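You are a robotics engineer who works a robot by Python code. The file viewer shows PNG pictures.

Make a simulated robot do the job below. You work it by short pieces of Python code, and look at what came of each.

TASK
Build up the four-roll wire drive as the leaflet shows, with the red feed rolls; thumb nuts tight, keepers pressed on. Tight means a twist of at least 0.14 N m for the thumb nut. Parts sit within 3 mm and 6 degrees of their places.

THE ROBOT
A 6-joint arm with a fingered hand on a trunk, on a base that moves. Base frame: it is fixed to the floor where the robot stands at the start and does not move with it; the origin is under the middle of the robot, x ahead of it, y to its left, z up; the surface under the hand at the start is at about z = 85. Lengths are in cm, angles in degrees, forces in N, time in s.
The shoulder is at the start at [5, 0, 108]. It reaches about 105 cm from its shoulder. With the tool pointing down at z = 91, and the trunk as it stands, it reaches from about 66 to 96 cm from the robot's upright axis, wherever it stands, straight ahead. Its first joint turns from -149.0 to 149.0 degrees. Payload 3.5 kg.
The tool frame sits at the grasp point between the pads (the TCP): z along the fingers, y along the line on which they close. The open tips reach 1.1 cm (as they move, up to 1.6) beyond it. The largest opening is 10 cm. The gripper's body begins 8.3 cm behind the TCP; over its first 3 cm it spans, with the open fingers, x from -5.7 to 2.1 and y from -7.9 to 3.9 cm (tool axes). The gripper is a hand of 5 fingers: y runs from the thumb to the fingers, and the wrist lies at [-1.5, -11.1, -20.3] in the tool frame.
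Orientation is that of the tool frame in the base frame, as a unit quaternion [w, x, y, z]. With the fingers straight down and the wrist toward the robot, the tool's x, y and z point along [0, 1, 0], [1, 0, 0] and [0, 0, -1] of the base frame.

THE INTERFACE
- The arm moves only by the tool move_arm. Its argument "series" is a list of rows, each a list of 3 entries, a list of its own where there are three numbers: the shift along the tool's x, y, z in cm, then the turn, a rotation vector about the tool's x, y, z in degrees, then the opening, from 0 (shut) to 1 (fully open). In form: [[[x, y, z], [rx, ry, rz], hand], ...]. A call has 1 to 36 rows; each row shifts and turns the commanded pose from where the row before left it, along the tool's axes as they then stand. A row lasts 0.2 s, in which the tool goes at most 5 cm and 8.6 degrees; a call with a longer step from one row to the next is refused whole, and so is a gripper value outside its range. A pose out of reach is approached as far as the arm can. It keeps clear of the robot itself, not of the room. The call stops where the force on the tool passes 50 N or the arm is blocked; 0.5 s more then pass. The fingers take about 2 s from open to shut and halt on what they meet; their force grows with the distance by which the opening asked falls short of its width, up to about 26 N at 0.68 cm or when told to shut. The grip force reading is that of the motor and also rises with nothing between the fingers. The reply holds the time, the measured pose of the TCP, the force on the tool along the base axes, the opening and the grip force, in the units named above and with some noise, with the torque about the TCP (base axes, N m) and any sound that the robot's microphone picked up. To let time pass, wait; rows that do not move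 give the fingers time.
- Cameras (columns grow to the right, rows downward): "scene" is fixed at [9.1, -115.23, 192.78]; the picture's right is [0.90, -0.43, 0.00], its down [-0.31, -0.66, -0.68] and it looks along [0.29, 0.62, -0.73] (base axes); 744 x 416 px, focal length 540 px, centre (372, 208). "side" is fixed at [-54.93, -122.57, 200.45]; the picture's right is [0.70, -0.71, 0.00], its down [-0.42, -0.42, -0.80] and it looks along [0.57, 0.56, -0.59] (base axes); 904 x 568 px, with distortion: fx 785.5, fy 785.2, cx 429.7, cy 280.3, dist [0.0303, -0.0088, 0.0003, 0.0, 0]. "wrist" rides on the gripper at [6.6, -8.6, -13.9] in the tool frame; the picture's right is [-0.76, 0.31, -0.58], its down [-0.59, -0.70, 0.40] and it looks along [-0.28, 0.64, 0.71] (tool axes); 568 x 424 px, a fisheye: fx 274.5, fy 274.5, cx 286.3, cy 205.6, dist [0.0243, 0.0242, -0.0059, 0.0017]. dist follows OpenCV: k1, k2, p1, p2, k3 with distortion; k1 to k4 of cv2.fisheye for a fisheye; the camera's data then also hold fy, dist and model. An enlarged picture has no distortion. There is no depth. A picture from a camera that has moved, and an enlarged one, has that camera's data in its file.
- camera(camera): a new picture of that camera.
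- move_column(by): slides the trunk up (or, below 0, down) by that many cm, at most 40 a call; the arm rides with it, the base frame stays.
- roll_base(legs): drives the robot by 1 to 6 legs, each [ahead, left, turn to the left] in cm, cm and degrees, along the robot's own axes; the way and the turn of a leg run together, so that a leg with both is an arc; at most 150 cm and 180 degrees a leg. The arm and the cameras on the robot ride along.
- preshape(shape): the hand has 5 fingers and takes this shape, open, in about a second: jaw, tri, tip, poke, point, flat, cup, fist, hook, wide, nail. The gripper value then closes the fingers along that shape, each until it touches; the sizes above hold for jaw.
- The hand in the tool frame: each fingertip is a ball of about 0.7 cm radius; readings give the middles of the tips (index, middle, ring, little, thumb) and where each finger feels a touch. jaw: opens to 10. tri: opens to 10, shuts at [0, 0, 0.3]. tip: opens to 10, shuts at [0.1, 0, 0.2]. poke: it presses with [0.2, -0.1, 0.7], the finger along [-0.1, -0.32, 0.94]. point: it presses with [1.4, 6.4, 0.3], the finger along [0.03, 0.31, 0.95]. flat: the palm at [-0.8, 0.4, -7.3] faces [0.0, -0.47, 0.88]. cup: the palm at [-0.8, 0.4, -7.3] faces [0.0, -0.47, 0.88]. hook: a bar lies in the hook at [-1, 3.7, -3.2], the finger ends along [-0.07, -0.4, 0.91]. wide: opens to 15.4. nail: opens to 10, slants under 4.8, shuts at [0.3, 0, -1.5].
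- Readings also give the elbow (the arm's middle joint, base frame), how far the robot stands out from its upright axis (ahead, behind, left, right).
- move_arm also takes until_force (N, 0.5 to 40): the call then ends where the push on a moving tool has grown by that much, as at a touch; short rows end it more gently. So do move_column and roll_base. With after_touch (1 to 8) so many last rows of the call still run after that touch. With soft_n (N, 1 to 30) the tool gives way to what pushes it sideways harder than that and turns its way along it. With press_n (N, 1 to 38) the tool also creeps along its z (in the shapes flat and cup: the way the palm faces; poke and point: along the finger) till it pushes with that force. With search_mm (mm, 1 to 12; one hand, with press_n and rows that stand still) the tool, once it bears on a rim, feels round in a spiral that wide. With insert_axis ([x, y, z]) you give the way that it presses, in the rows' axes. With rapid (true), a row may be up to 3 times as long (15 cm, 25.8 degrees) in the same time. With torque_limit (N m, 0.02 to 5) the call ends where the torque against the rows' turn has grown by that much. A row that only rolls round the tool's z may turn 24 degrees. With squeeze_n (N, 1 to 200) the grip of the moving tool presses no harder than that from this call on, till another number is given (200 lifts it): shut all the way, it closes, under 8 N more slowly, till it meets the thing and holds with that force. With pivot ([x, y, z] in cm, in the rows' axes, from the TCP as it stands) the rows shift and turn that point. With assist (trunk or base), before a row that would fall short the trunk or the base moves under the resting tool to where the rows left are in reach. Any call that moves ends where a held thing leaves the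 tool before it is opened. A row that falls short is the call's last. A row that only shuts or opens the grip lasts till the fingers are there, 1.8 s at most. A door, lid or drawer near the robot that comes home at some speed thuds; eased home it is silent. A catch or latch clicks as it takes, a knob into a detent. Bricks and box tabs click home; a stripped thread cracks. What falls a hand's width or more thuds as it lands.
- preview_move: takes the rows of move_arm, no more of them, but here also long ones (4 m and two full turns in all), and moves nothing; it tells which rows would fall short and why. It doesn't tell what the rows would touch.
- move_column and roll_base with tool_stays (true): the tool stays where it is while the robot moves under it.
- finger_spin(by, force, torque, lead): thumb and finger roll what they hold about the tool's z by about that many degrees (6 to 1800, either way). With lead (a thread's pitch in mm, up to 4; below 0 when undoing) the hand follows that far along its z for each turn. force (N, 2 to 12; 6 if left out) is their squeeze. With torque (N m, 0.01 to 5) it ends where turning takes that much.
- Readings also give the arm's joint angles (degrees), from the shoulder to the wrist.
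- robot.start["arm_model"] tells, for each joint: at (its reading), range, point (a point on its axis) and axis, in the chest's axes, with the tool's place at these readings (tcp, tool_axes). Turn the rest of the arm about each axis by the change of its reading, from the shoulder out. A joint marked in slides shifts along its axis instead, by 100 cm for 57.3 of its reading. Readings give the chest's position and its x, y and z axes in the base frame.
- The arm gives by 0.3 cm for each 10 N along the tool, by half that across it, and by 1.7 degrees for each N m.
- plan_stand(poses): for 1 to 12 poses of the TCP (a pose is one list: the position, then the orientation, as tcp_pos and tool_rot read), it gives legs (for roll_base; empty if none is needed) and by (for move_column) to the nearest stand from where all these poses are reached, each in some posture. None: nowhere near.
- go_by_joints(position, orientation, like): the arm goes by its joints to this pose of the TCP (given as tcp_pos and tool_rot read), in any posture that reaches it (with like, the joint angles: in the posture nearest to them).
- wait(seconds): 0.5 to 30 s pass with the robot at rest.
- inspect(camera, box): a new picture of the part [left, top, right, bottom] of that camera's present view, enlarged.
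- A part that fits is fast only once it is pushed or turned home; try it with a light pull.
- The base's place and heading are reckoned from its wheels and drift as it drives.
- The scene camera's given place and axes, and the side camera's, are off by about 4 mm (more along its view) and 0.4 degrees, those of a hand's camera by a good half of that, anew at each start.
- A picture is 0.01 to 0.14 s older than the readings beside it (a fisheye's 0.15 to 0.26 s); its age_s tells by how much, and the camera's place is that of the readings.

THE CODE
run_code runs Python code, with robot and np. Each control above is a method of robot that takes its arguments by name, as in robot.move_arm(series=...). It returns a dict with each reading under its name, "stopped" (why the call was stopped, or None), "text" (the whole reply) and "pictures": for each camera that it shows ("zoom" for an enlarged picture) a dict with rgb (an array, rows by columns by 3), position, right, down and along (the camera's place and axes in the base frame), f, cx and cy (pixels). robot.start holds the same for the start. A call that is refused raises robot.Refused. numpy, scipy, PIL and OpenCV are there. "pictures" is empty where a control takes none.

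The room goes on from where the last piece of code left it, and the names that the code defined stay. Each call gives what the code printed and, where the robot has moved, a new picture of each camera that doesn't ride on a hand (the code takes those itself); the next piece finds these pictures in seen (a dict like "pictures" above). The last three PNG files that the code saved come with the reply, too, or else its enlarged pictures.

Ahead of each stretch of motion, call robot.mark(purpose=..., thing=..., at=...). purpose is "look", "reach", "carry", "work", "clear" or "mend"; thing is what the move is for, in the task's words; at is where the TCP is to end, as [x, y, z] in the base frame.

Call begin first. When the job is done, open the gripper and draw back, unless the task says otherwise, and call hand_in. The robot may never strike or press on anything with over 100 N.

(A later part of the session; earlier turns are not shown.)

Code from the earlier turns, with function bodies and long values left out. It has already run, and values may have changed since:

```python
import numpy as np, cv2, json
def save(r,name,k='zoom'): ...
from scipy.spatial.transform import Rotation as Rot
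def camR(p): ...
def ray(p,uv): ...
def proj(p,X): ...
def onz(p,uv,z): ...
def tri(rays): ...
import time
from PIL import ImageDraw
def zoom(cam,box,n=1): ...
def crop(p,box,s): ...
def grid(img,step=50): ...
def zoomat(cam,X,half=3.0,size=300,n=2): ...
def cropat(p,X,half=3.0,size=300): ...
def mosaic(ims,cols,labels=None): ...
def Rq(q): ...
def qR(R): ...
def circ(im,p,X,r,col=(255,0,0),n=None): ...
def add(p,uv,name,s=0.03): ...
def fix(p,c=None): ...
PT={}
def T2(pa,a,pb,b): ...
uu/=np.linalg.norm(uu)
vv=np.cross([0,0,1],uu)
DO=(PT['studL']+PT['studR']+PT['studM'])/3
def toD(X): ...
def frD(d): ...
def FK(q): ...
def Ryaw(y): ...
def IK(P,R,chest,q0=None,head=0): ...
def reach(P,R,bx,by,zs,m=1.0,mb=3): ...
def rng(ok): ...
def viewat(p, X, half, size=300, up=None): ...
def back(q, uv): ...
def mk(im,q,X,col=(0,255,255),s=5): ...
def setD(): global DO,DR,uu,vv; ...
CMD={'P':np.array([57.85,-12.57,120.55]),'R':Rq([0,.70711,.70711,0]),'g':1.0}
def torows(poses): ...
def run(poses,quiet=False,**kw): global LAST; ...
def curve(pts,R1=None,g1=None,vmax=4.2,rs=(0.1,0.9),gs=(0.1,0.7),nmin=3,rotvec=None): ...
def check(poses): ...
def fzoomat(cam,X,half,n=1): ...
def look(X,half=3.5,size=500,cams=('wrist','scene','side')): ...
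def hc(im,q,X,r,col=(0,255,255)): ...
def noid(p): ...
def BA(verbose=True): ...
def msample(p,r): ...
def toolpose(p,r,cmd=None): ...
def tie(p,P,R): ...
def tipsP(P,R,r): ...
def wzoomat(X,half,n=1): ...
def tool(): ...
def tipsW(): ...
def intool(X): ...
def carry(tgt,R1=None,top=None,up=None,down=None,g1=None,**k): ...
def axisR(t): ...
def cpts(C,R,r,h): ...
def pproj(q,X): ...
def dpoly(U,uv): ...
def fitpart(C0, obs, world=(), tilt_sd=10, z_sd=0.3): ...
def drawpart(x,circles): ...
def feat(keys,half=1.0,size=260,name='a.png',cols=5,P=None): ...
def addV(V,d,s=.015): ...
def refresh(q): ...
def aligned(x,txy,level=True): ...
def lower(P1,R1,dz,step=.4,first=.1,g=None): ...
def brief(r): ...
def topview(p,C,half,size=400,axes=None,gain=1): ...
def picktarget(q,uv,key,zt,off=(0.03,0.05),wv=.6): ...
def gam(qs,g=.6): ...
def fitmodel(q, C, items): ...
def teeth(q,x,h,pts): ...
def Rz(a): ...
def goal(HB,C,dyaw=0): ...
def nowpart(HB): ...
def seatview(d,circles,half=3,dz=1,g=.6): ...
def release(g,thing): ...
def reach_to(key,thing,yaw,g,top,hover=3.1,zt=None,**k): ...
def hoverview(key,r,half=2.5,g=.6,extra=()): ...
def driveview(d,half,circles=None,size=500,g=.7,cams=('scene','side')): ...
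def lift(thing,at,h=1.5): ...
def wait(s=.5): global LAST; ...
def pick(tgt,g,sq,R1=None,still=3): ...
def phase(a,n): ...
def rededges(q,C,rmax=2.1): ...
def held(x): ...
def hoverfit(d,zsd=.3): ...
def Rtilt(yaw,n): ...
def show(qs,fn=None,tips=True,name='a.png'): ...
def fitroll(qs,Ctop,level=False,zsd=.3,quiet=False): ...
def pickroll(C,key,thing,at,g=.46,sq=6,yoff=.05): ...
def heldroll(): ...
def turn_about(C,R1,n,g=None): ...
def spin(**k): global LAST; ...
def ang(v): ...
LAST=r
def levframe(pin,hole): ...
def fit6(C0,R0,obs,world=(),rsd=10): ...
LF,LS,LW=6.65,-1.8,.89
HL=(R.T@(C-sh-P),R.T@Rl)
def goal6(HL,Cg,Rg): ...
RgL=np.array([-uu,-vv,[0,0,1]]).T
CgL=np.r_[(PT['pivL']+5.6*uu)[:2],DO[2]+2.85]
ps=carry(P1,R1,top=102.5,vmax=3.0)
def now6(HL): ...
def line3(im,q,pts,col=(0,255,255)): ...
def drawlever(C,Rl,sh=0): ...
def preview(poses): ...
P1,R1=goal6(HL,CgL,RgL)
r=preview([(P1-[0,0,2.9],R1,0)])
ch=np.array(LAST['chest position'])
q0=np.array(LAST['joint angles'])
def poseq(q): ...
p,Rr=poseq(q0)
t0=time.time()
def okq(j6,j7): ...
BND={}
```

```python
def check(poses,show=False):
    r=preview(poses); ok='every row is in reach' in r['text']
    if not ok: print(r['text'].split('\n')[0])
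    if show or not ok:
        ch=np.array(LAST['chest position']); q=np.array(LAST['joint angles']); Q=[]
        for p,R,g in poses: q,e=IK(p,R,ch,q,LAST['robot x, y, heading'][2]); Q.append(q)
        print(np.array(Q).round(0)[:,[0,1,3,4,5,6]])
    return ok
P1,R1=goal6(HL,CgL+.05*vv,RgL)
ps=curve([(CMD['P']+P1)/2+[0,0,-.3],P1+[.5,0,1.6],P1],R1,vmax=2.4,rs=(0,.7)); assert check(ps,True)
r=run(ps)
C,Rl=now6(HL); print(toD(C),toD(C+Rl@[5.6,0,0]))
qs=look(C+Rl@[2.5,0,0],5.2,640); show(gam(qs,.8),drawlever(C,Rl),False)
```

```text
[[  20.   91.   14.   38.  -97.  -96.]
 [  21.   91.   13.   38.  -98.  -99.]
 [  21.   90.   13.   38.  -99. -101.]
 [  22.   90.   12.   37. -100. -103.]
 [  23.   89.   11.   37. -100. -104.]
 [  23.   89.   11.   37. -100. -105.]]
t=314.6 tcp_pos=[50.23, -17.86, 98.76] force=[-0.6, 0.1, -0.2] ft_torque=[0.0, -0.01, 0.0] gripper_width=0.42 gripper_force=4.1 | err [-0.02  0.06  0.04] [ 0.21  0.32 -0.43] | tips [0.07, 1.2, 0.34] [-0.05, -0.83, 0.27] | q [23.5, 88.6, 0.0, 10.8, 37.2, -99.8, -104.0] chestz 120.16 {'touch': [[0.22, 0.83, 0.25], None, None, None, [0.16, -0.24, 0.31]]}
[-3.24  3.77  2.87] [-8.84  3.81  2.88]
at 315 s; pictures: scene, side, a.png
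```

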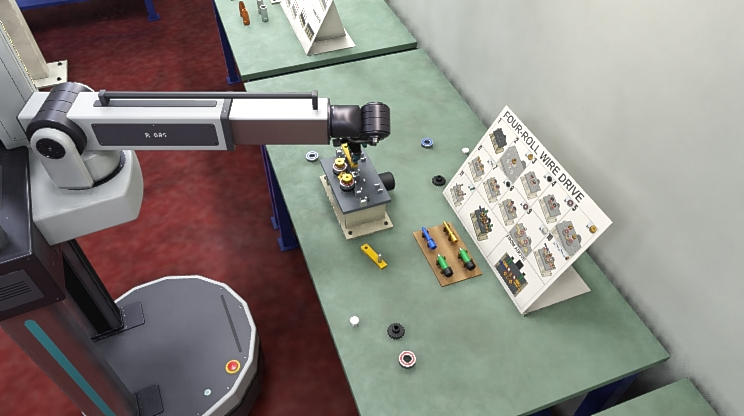

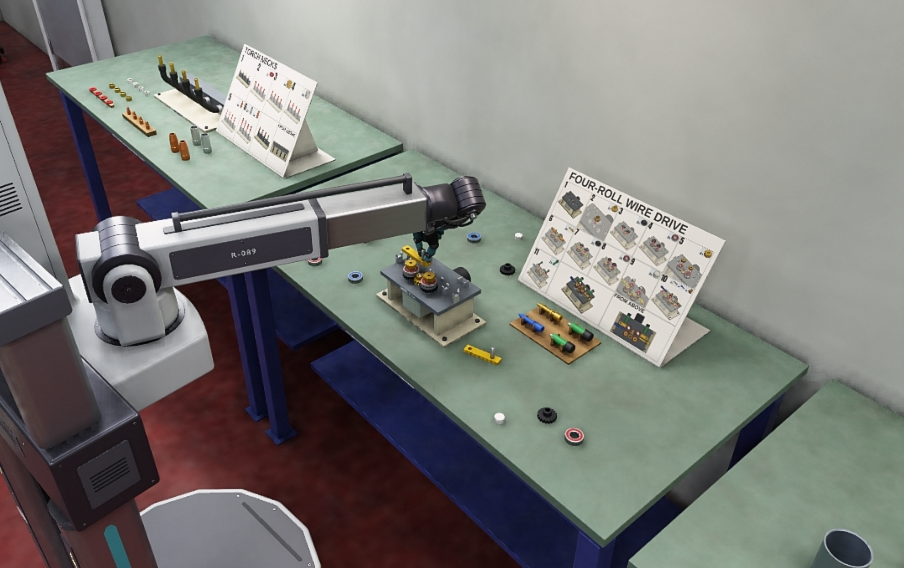

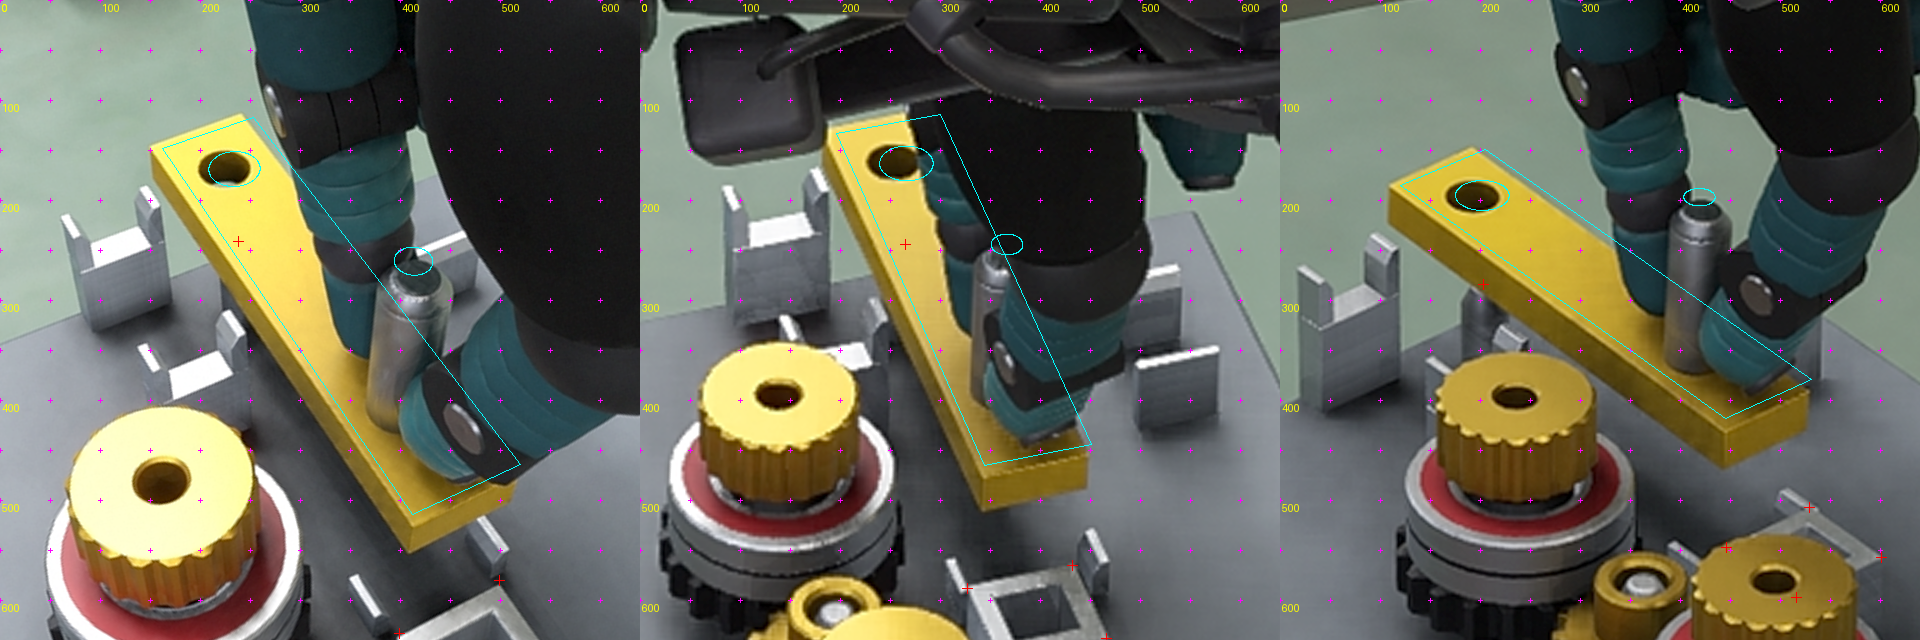

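```python
w,s_,d_=qs
C,Rl,sh=fit6(C,Rl,[(w,(LF,LW,.8),(150,145)),(w,(LF,-LW,.8),(241,114)),(w,(5.6,0,.8),(224,168)),(w,(0,0,3.72),(416,274)),(w,(LS,LW,.8),(410,527)),(w,(LS,LW,0),(409,553)),(w,(LS,-LW,0),(515,503)),
 (s_,(LF,LW,.8),(184,126)),(s_,(5.6,0,.8),(254,161)),(s_,(LS,LW,.8),(342,477)),(s_,(LS,-LW,.8),(446,452)),(s_,(LS,LW,0),(343,512)),(s_,(LS,-LW,0),(447,488)),
 (d_,(LF,LW,.8),(109,183)),(d_,(LF,-LW,.8),(192,147)),(d_,(5.6,0,.8),(192,197)),(d_,(0,0,3.72),(422,208)),(d_,(LS,LW,.8),(444,430)),(d_,(LS,-LW,.8),(527,390)),(d_,(LS,LW,0),(444,469)),(d_,(LS,-LW,0),(527,429))],
 [(w,PT['sBL'],(498,586)),(w,frD([-3.2,0,4.42]),(162,481))])
print('hole',toD(C+Rl@[5.6,0,0]),'pivot',toD(PT['pivL']))
def correct6(C,Rl,Cg,Rg):
    P,R=tool(); dR=Rg@Rl.T; P1=Cg+dR@(P-C); return CMD['P']+(P1-P),dR@CMD['R']
Cg=np.r_[CgL[:2],C[2]]+.03*vv
P1,R1=correct6(C,Rl,Cg,RgL); print(P1-CMD['P'],np.degrees(Rot.from_matrix(R1@CMD['R'].T).as_rotvec()))
ps=lower(P1,R1,C[2]-DO[2]+.1,.35,first=.05); print(check(ps))
```

```text
origin [ 49.99 -17.44  96.64] D [-3.31  3.71  2.72] heading 85.6 pitch(X up) 2.6 roll(Y up) 0.7 wshift [ 0.05  0.1  -0.08] sd [0.03 0.03 0.03 0.19 0.41 0.14] rms 0.88
hole [-8.91  3.61  2.97] pivot [-8.79  3.78  1.96]
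[ 0.07 -0.04  0.02] [-2.62 -0.51 -1.01]
True
at 315 s; pictures: scene, side
```

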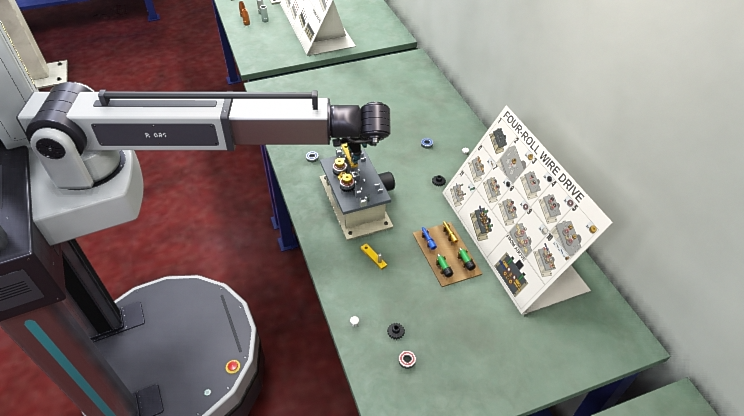

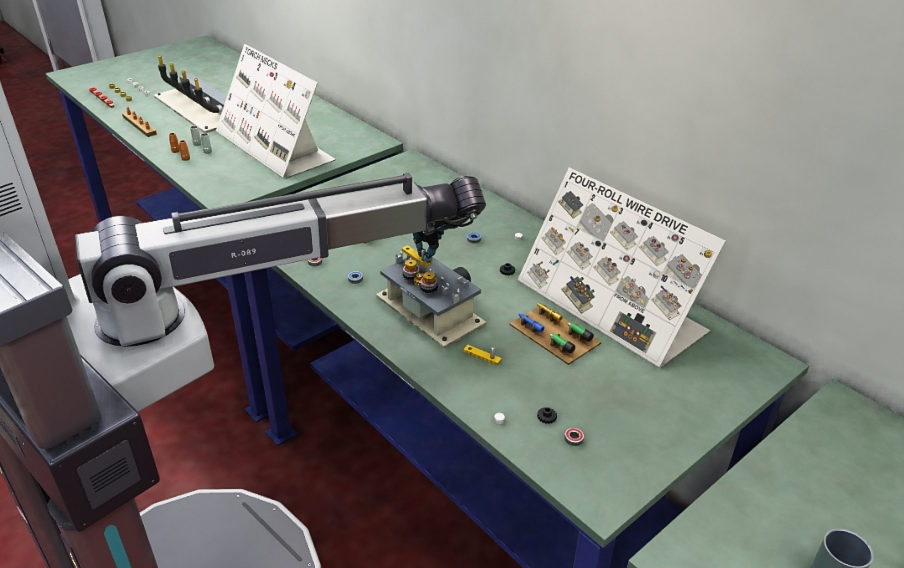

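```python
P,R=tool(); HL=(R.T@(C-P),R.T@Rl)
r=run(lower(P1,R1,1.5,.4,first=.05),until_force=2.5)
C,Rl=now6(HL); print(toD(C),toD(C+Rl@[5.6,0,0]))
qs=look(C+Rl@[2.5,0,0.5],5.2,640); show(gam(qs,.8),drawlever(C,Rl),False)
```

```text
t=316.2 tcp_pos=[50.32, -17.69, 97.34] force=[-0.1, 0.1, -0.8] ft_torque=[0.01, 0.0, -0.01] gripper_width=0.42 gripper_force=4.8 | err [-0.    0.27  0.1 ] [ 0.29  0.4  -0.35] | tips [0.07, 1.2, 0.34] [-0.05, -0.83, 0.27] | q [22.9, 87.8, 0.0, 10.6, 35.3, -97.2, -104.3] chestz 120.15 {'touch': [[0.22, 0.82, 0.29], None, None, None, [0.17, -0.13, 0.35]]}
[-3.23  3.89  1.26] [-8.83  3.87  1.28]
at 316 s; pictures: scene, side, a.png
```

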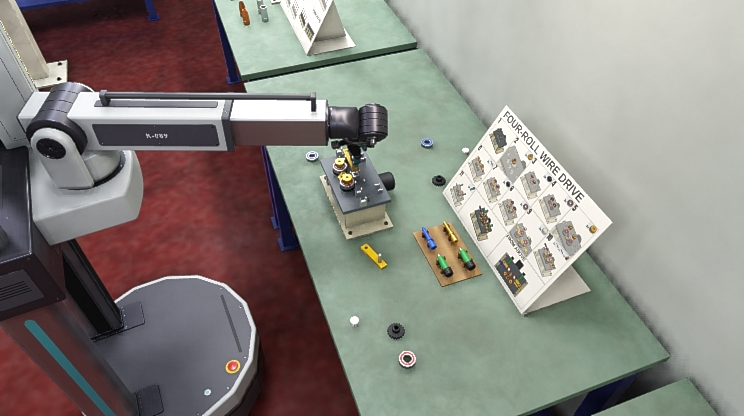

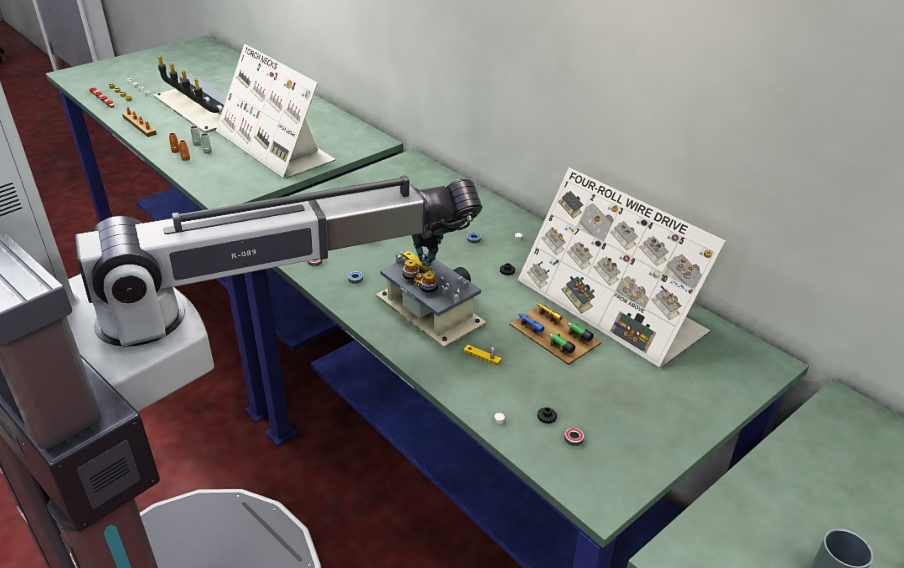

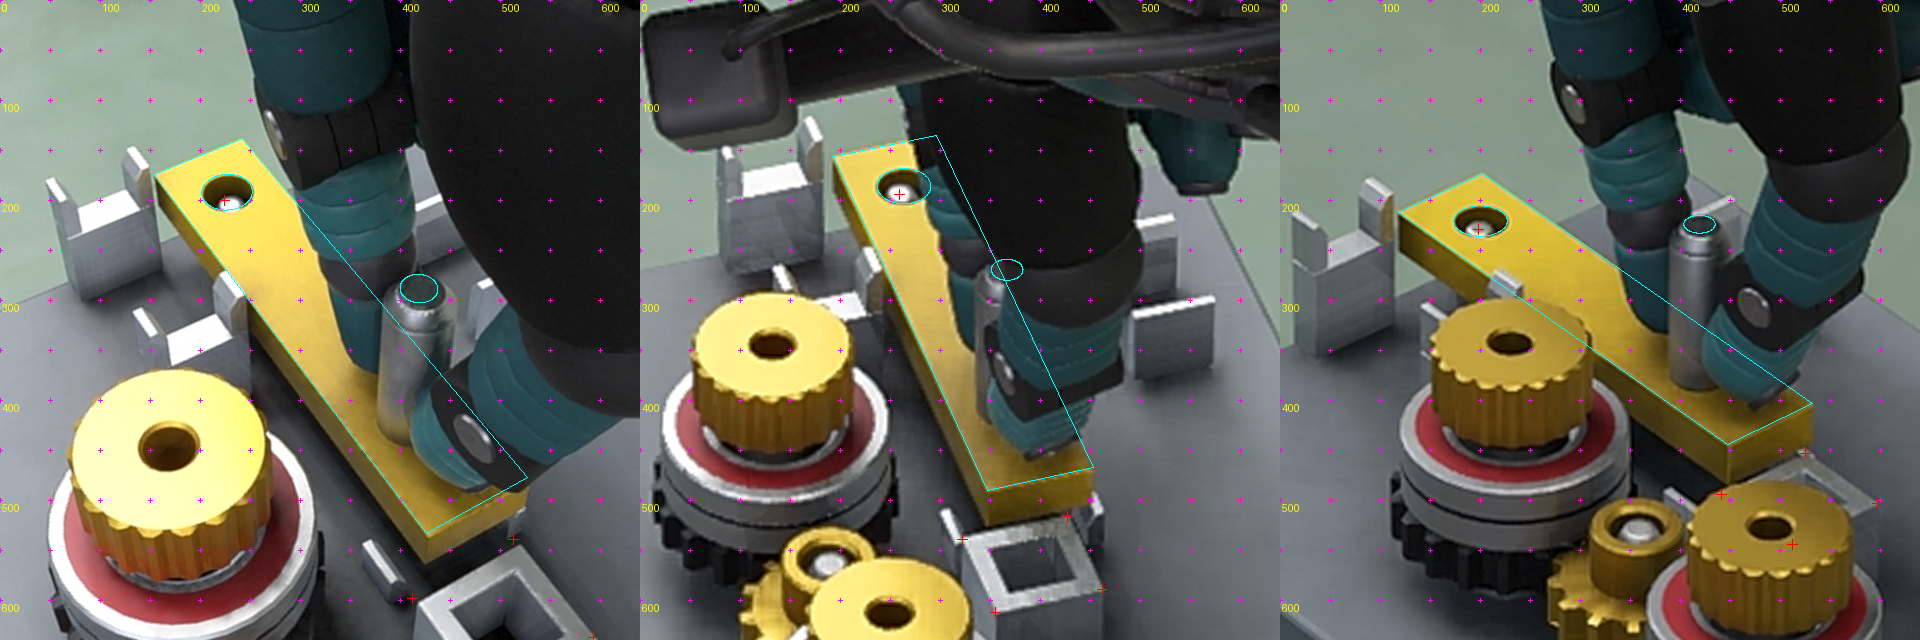

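```python
P1=CMD['P']-.08*vv+.02*uu
r=run([(P1-[0,0,z],CMD['R'],0) for z in (.25,.55,.85,1.1,1.3,1.42)],until_force=3)
C,Rl=now6(HL); print(toD(C),toD(C+Rl@[5.6,0,0]))
qs=look(frD([-5.7,3.8,1]),5.2,640); show(gam(qs,.8),drawlever(frD([-3.19,3.78,0]),RgL),False)
```

```text
t=318.1 tcp_pos=[50.21, -17.89, 96.01] force=[0.1, 0.1, -0.5] ft_torque=[-0.01, 0.0, 0.02] gripper_width=1.37 gripper_force=5.7 | err [-0.03  0.08  0.19] [ 0.29  0.4  -0.35] | tips [0.05, 1.29, 0.27] [0.09, -0.68, 0.35] | q [22.9, 86.7, 0.0, 10.5, 35.2, -96.3, -105.0] chestz 120.15 {'stopped': "stopped in row 6: the force on the tool changed by as much as was asked; the commanded pose now lies on the row's line, as far along as the tool got", 'touch': [[0.22, 0.78, 0.26], None, None, None, [0.22, -0.2, 0.29]]}
[-3.17  3.75 -0.02] [-8.77  3.73 -0.01]
at 318 s; pictures: scene, side, a.png
```

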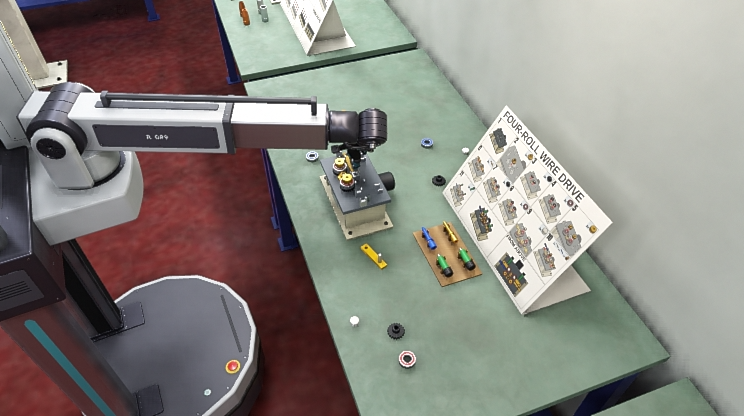

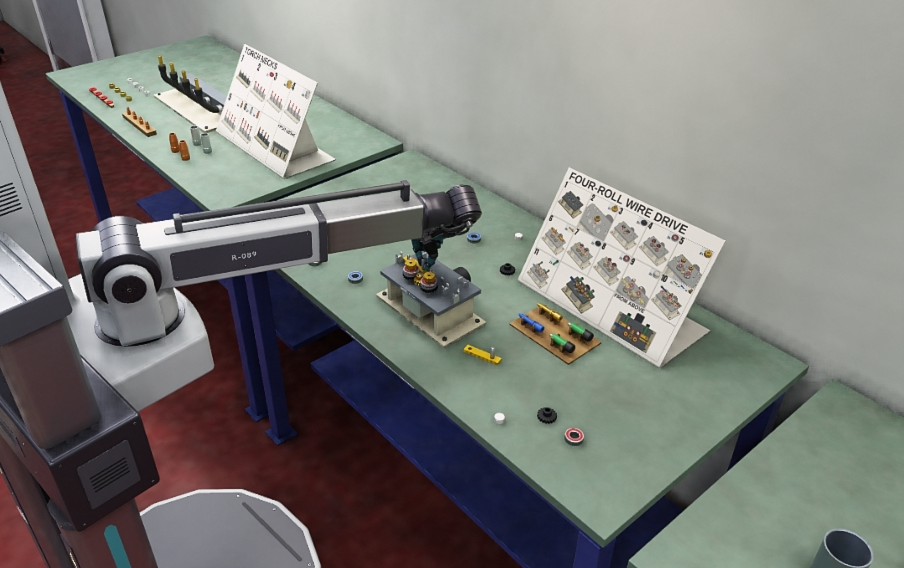

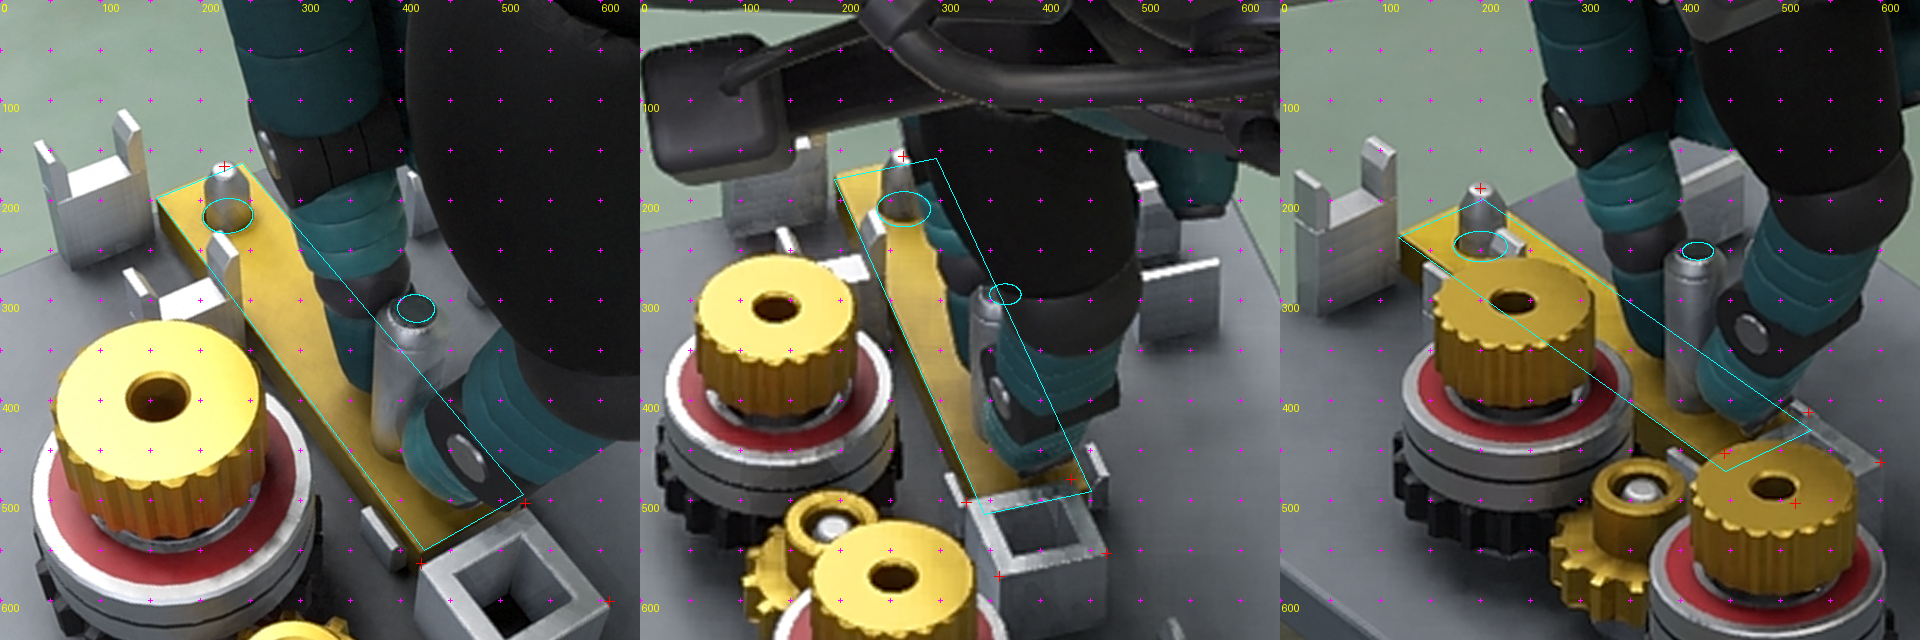

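```python
CMD['P']=CMD['P']*.5+tool()[0]*.5
P=CMD['P'].copy();R=CMD['R']
robot.mark(purpose='clear',thing='left yellow lever',at=[float(v) for v in (P+[0,0,3.5]).round(1)])
r=run([(P+R@[0.05,.12,0],R,.13),(P+R@[0.1,.25,0],R,.13),(P+R@[0.1,.25,0],R,.13)])
tgt=np.r_[PT['levBpin'][:2],91.3]; P=CMD['P']
ps=curve([P+[0,0,2.5],P+[0,0,5.5],[49.5,-26,101.5],tgt+[0,1,9.5],tgt+[0,0,4],tgt],Ryaw(95),.2,rs=(.35,.95),gs=(.3,.6),vmax=3.5)
print(np.array([toD(p[0]) for p in ps])); print(check(ps,True))
```

```text
t=319.2 tcp_pos=[50.12, -17.68, 96.15] force=[0.1, -2.4, 0.9] ft_torque=[-0.02, 0.0, 0.01] gripper_width=0.54 gripper_force=0.0 | err [-0.02 -0.03  0.15] [ 0.29  0.4  -0.35] | tips [0.05, 1.29, 0.27] [0.05, -0.98, 0.4] | q [22.7, 86.7, 0.0, 10.4, 35.2, -96.2, -104.7] chestz 120.16 {'touch': [None, None, None, None, [0.14, -0.39, 0.38]]}
[[-3.12  3.87  2.57]
 [-3.08  3.87  4.02]
 [-2.39  3.88  6.3 ]
 [ 0.6   3.91  7.41]
 [ 3.99  3.8   7.52]
 [ 7.37  3.55  7.44]
 [10.74  3.19  7.27]
 [14.09  2.78  6.93]
 [17.38  2.36  6.2 ]
 [20.29  2.02  4.56]
 [21.82  1.89  1.71]
 [22.16  1.88 -0.68]
 [22.21  1.88 -2.13]
 [22.21  1.88 -2.62]]
[[  23.   87.   10.   35.  -96. -105.]
 [  23.   89.   10.   35.  -97. -104.]
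 [  23.   90.   10.   35.  -99. -103.]
 [  26.   91.   11.   35. -101. -105.]
 [  28.   92.   12.   35. -103. -107.]
 [  31.   91.   12.   34. -105. -110.]
 [  33.   91.   13.   33. -107. -114.]
 [  36.   91.   14.   32. -109. -117.]
 [  38.   90.   15.   31. -111. -121.]
 [  40.   89.   16.   29. -112. -125.]
 [  41.   87.   17.   28. -111. -128.]
 [  41.   85.   17.   27. -111. -131.]
 [  40.   84.   17.   27. -110. -132.]
 [  40.   84.   17.   27. -110. -132.]]
True
at 319 s; pictures: scene, side
```

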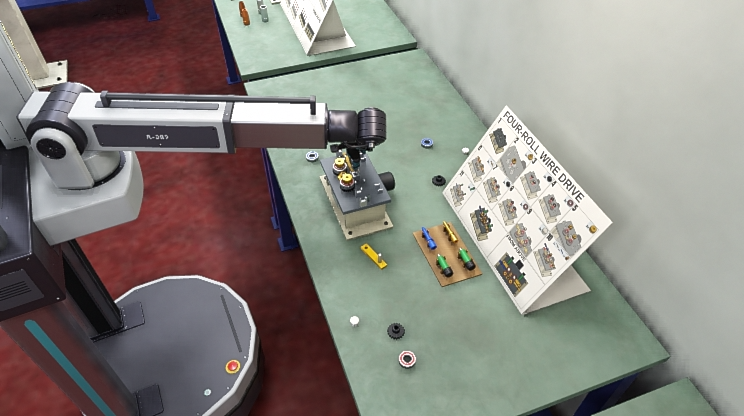

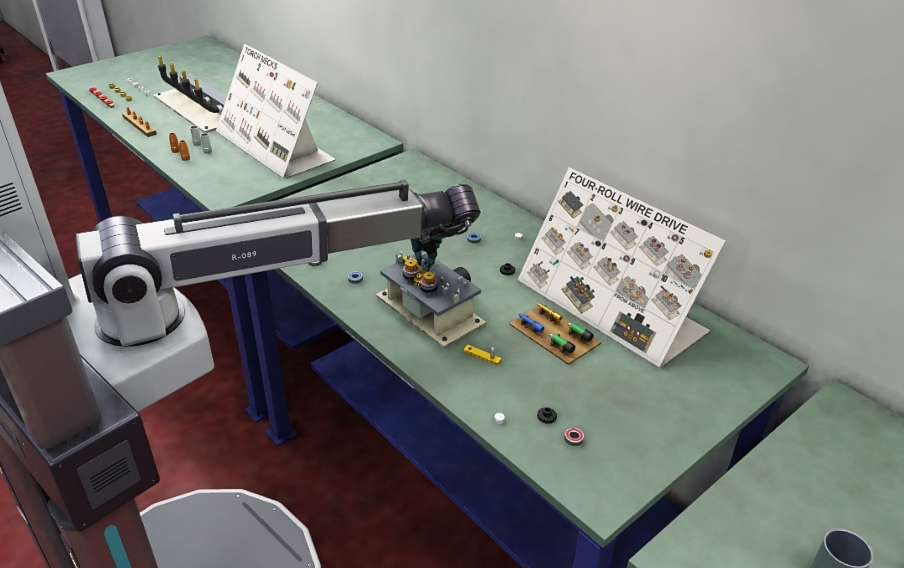

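```python
P=CMD['P'].copy();R=CMD['R']
r=run([(P+[0,0,.05],R,.17),(P+[0,0,.1],R,.17),(P+[0,0,.1],R,.17)])
qs=look(frD([-3.2,3.8,1.8]),3,500); show(gam(qs,.7),None,False)
```

```text
t=321.6 tcp_pos=[50.28, -17.54, 96.22] force=[0.0, 1.3, 0.4] ft_torque=[-0.02, -0.01, -0.01] gripper_width=2.29 gripper_force=0.0 | err [0.14 0.11 0.12] [ 0.29  0.4  -0.35] | tips [0.05, 1.5, 0.3] [0.02, -1.63, 0.2] | q [22.7, 86.8, 0.0, 10.5, 35.2, -96.3, -104.7] chestz 120.16 {'touch': [None, None, None, None, [0.32, -2.31, 0.65]]}
at 322 s; pictures: scene, side, a.png
```

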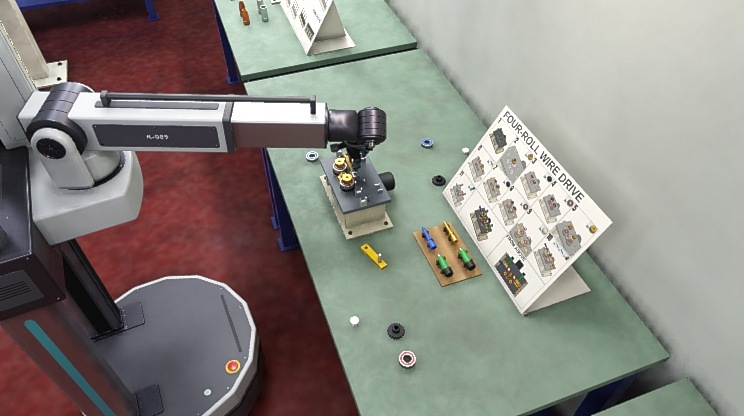

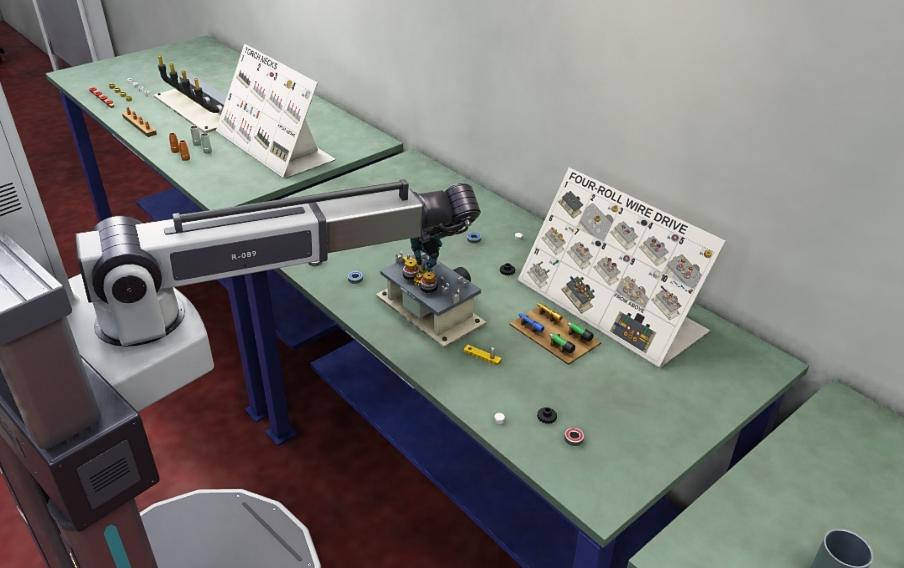

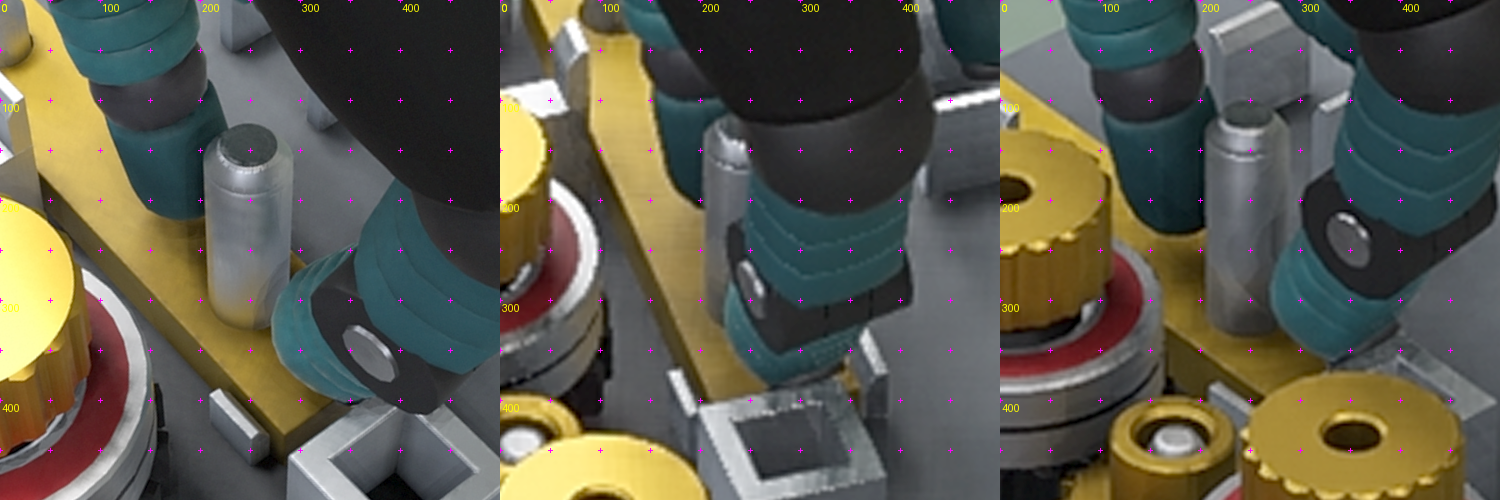

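```python
P=CMD['P']
ps=curve([P+[0,0,2],P+[0,0,4],P+[0,0,5.8],[49.5,-26,101.5],tgt+[0,1,9.5],tgt+[0,0,4],tgt],Ryaw(95),.2,rs=(.35,.95),gs=(.3,.6),vmax=3.3)
print(np.array([toD(p[0]) for p in ps])[:5]); assert check(ps)
robot.mark(purpose='reach',thing='second yellow lever (step 6)',at=[45.8,-42.7,87.0])
r=run(ps)
VB=feat(['levBpin','levBhole'],1.2,400,'b.png',2)
ims=driveview([-4,3,1.5],6,[((-3.19,3.78,3.72),.25),((-8.79,3.78,.8),.44)],600); mosaic(ims,2).save('a.png')
```

```text
[[-3.12  3.87  2.62]
 [-3.12  3.87  3.92]
 [-3.12  3.87  6.09]
 [-1.08  3.91  7.69]
 [ 2.18  3.88  7.71]]
t=325.4 tcp_pos=[45.7, -42.58, 91.38] force=[-0.2, 0.2, -0.1] ft_torque=[0.03, -0.03, -0.01] gripper_width=2.41 gripper_force=0.0 | err [-0.09  0.1   0.08] [ 0.23  0.01 -0.19] | tips [0.08, 1.76, 0.39] [-0.04, -1.73, 0.29] | q [40.6, 83.6, 0.0, 17.3, 26.8, -109.9, -132.1] chestz 120.36 {}
at 325 s; pictures: scene, side, b.png, a.png
```

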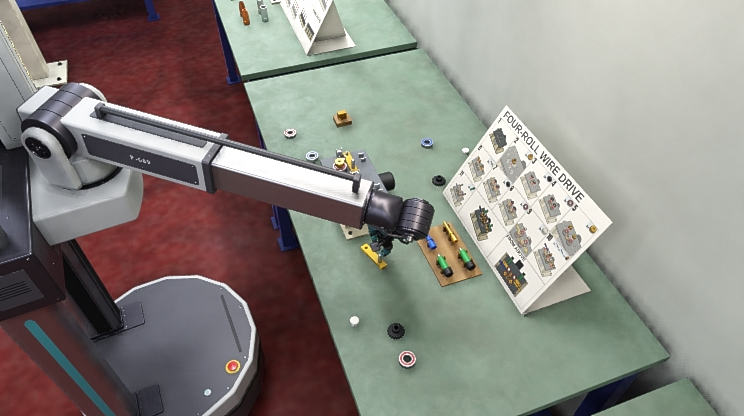

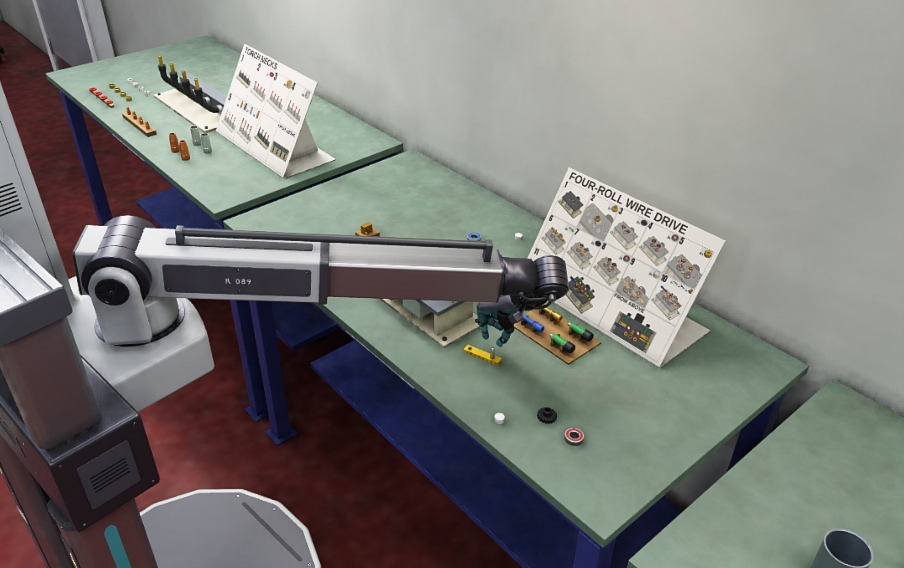

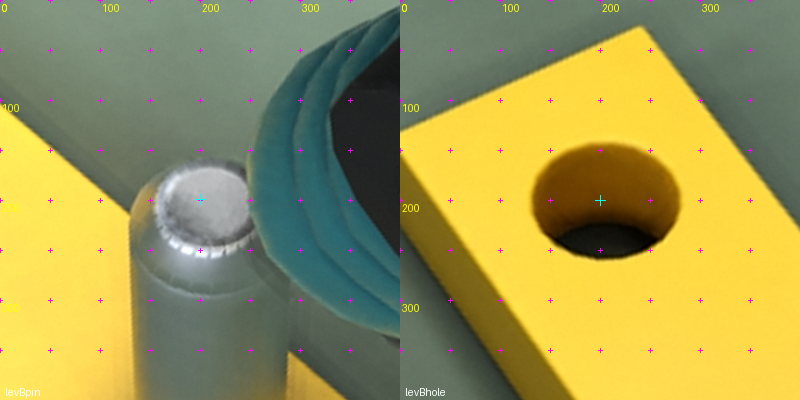

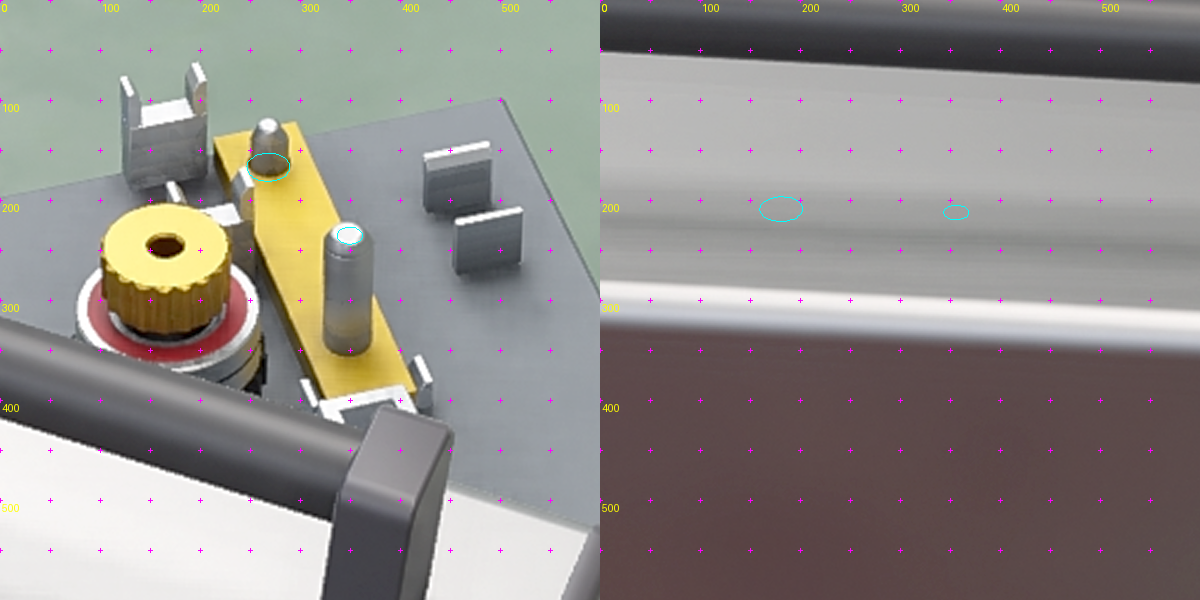

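```python
addV(VB,{'levBpin':(209,202),'levBhole':(206,200)},.02)
tgt=picktarget(VB['levBpin'],(209,202),'levBpin',86.97,off=(0.0,0.0),wv=.7); tgt[:2]+=.3*(tool()[0]-CMD['P'])[:2]; print(tgt)
ps=curve([np.r_[tgt[:2],90.2],np.r_[tgt[:2],88.5],tgt],g1=.2,vmax=1.0); assert check(ps)
r=run(ps,until_force=3)
qs=look(PT['levBpin']-[0,0,1.6],2.6,600); show(qs,lambda im,q:(mk(im,q,PT['levBpin']),hc(im,q,PT['levBpin']-[0,0,2.92],.5))); print(intool(PT['levBpin']))
```

```text
seen-PT [ 0.04 -0.04  0.  ] tool-CMD [-0.07  0.05  0.01]
[ 45.87 -42.74  86.96]
t=327.8 tcp_pos=[45.77, -42.69, 86.84] force=[0.9, -0.4, 0.3] ft_torque=[0.02, 0.01, 0.0] gripper_width=2.41 gripper_force=0.2 | err [-0.1   0.05 -0.12] [ 0.23  0.01 -0.19] | tips [0.08, 1.76, 0.39] [-0.04, -1.73, 0.29] | q [40.6, 80.4, 0.0, 17.7, 26.3, -107.0, -133.7] chestz 120.36 {}
[ 0.01  0.03 -1.82]
at 328 s; pictures: scene, side, a.png
```

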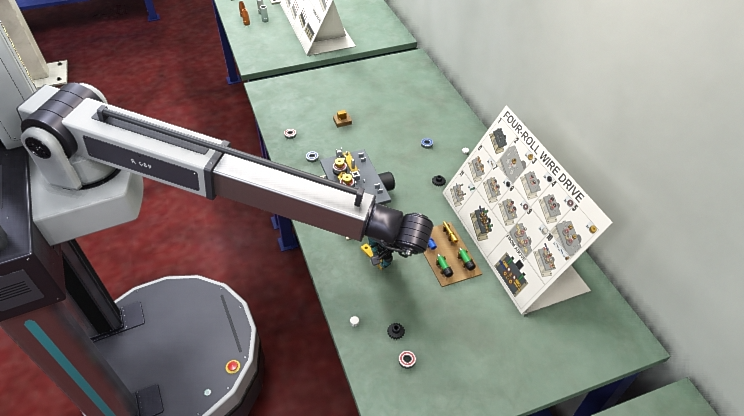

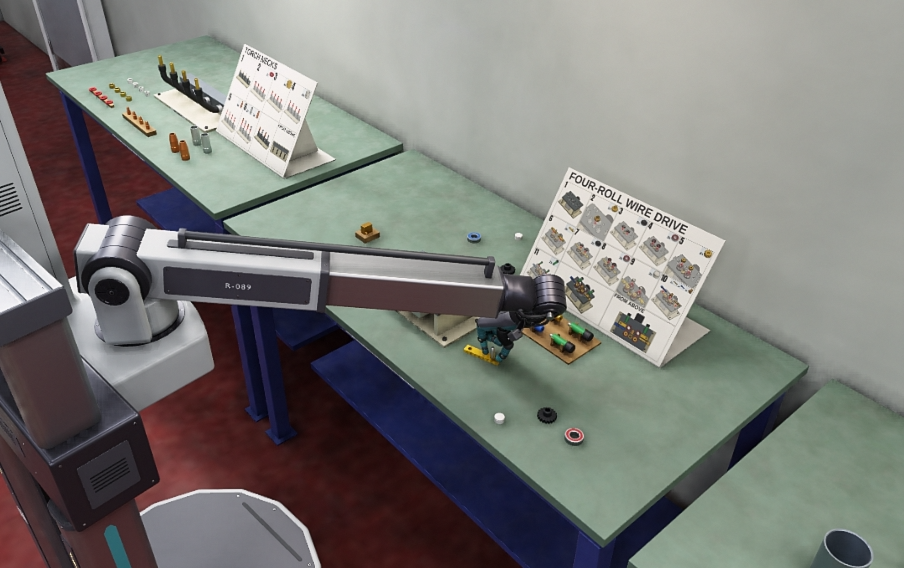

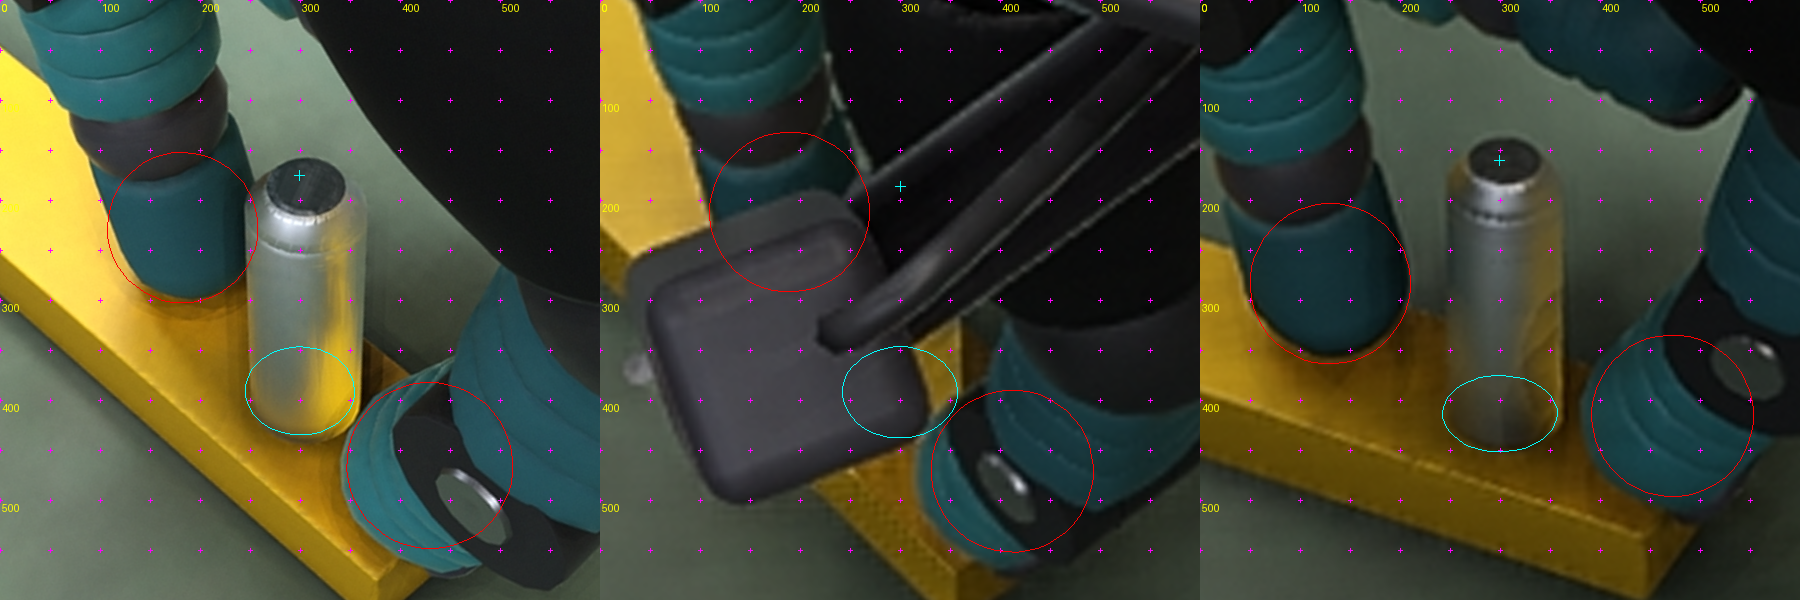

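```python
w=qs[0]; print(intool(onz(w,(307,184),PT['levBpin'][2]-.05)))
P=CMD['P']+CMD['R']@[.04,-.04,0]; R=CMD['R']
r=run([(P,R,.2),(P,R,0),(P,R,0),(P,R,0),(P,R,0)],squeeze_n=8)
t=r.get('touch'); f=r['fingertips']; wedge=(t[0][0]-f[0][0]+t[4][0]-f[4][0])/2; print('wedge',wedge)
if abs(wedge)<.1:
    r=lift('second yellow lever onto the right pivot pin',frD([3.2,3.8,2.0]),h=1.2)
P,R=tool(); qs=look(P+R@[0,2,.3],5,640); show(gam(qs,.8),None,False)
```

```text
[-0.01 -0.04 -1.77]
t=329.8 tcp_pos=[45.84, -42.72, 86.89] force=[-0.1, 1.1, 2.2] ft_torque=[-0.03, 0.0, -0.01] gripper_width=0.87 gripper_force=3.7 | err [ 0.01  0.07 -0.07] [ 0.23  0.01 -0.19] | tips [0.03, 1.27, 0.29] [0.06, -0.75, 0.33] | q [40.6, 80.5, 0.0, 17.7, 26.2, -107.1, -133.7] chestz 120.36 {'mean force': [-0.15, -0.12, 1.93], 'touch': [[-0.05, 0.82, 0.25], None, None, None, [0.12, -0.39, 0.5]]}
wedge -0.010000000000000002
t=331.0 tcp_pos=[45.94, -42.77, 88.12] force=[-0.3, 0.7, 0.0] ft_torque=[-0.03, 0.03, 0.0] gripper_width=1.33 gripper_force=3.4 | err [ 0.11  0.02 -0.04] [ 0.23  0.01 -0.19] | tips [0.18, 1.28, 0.38] [0.06, -0.75, 0.33] | q [40.6, 81.3, 0.0, 17.6, 26.4, -107.8, -133.2] chestz 120.35 {'touch': [[0.03, 0.77, 0.28], None, None, None, [0.0, -0.32, 0.4]]}
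at 331 s; pictures: scene, side, a.png
```

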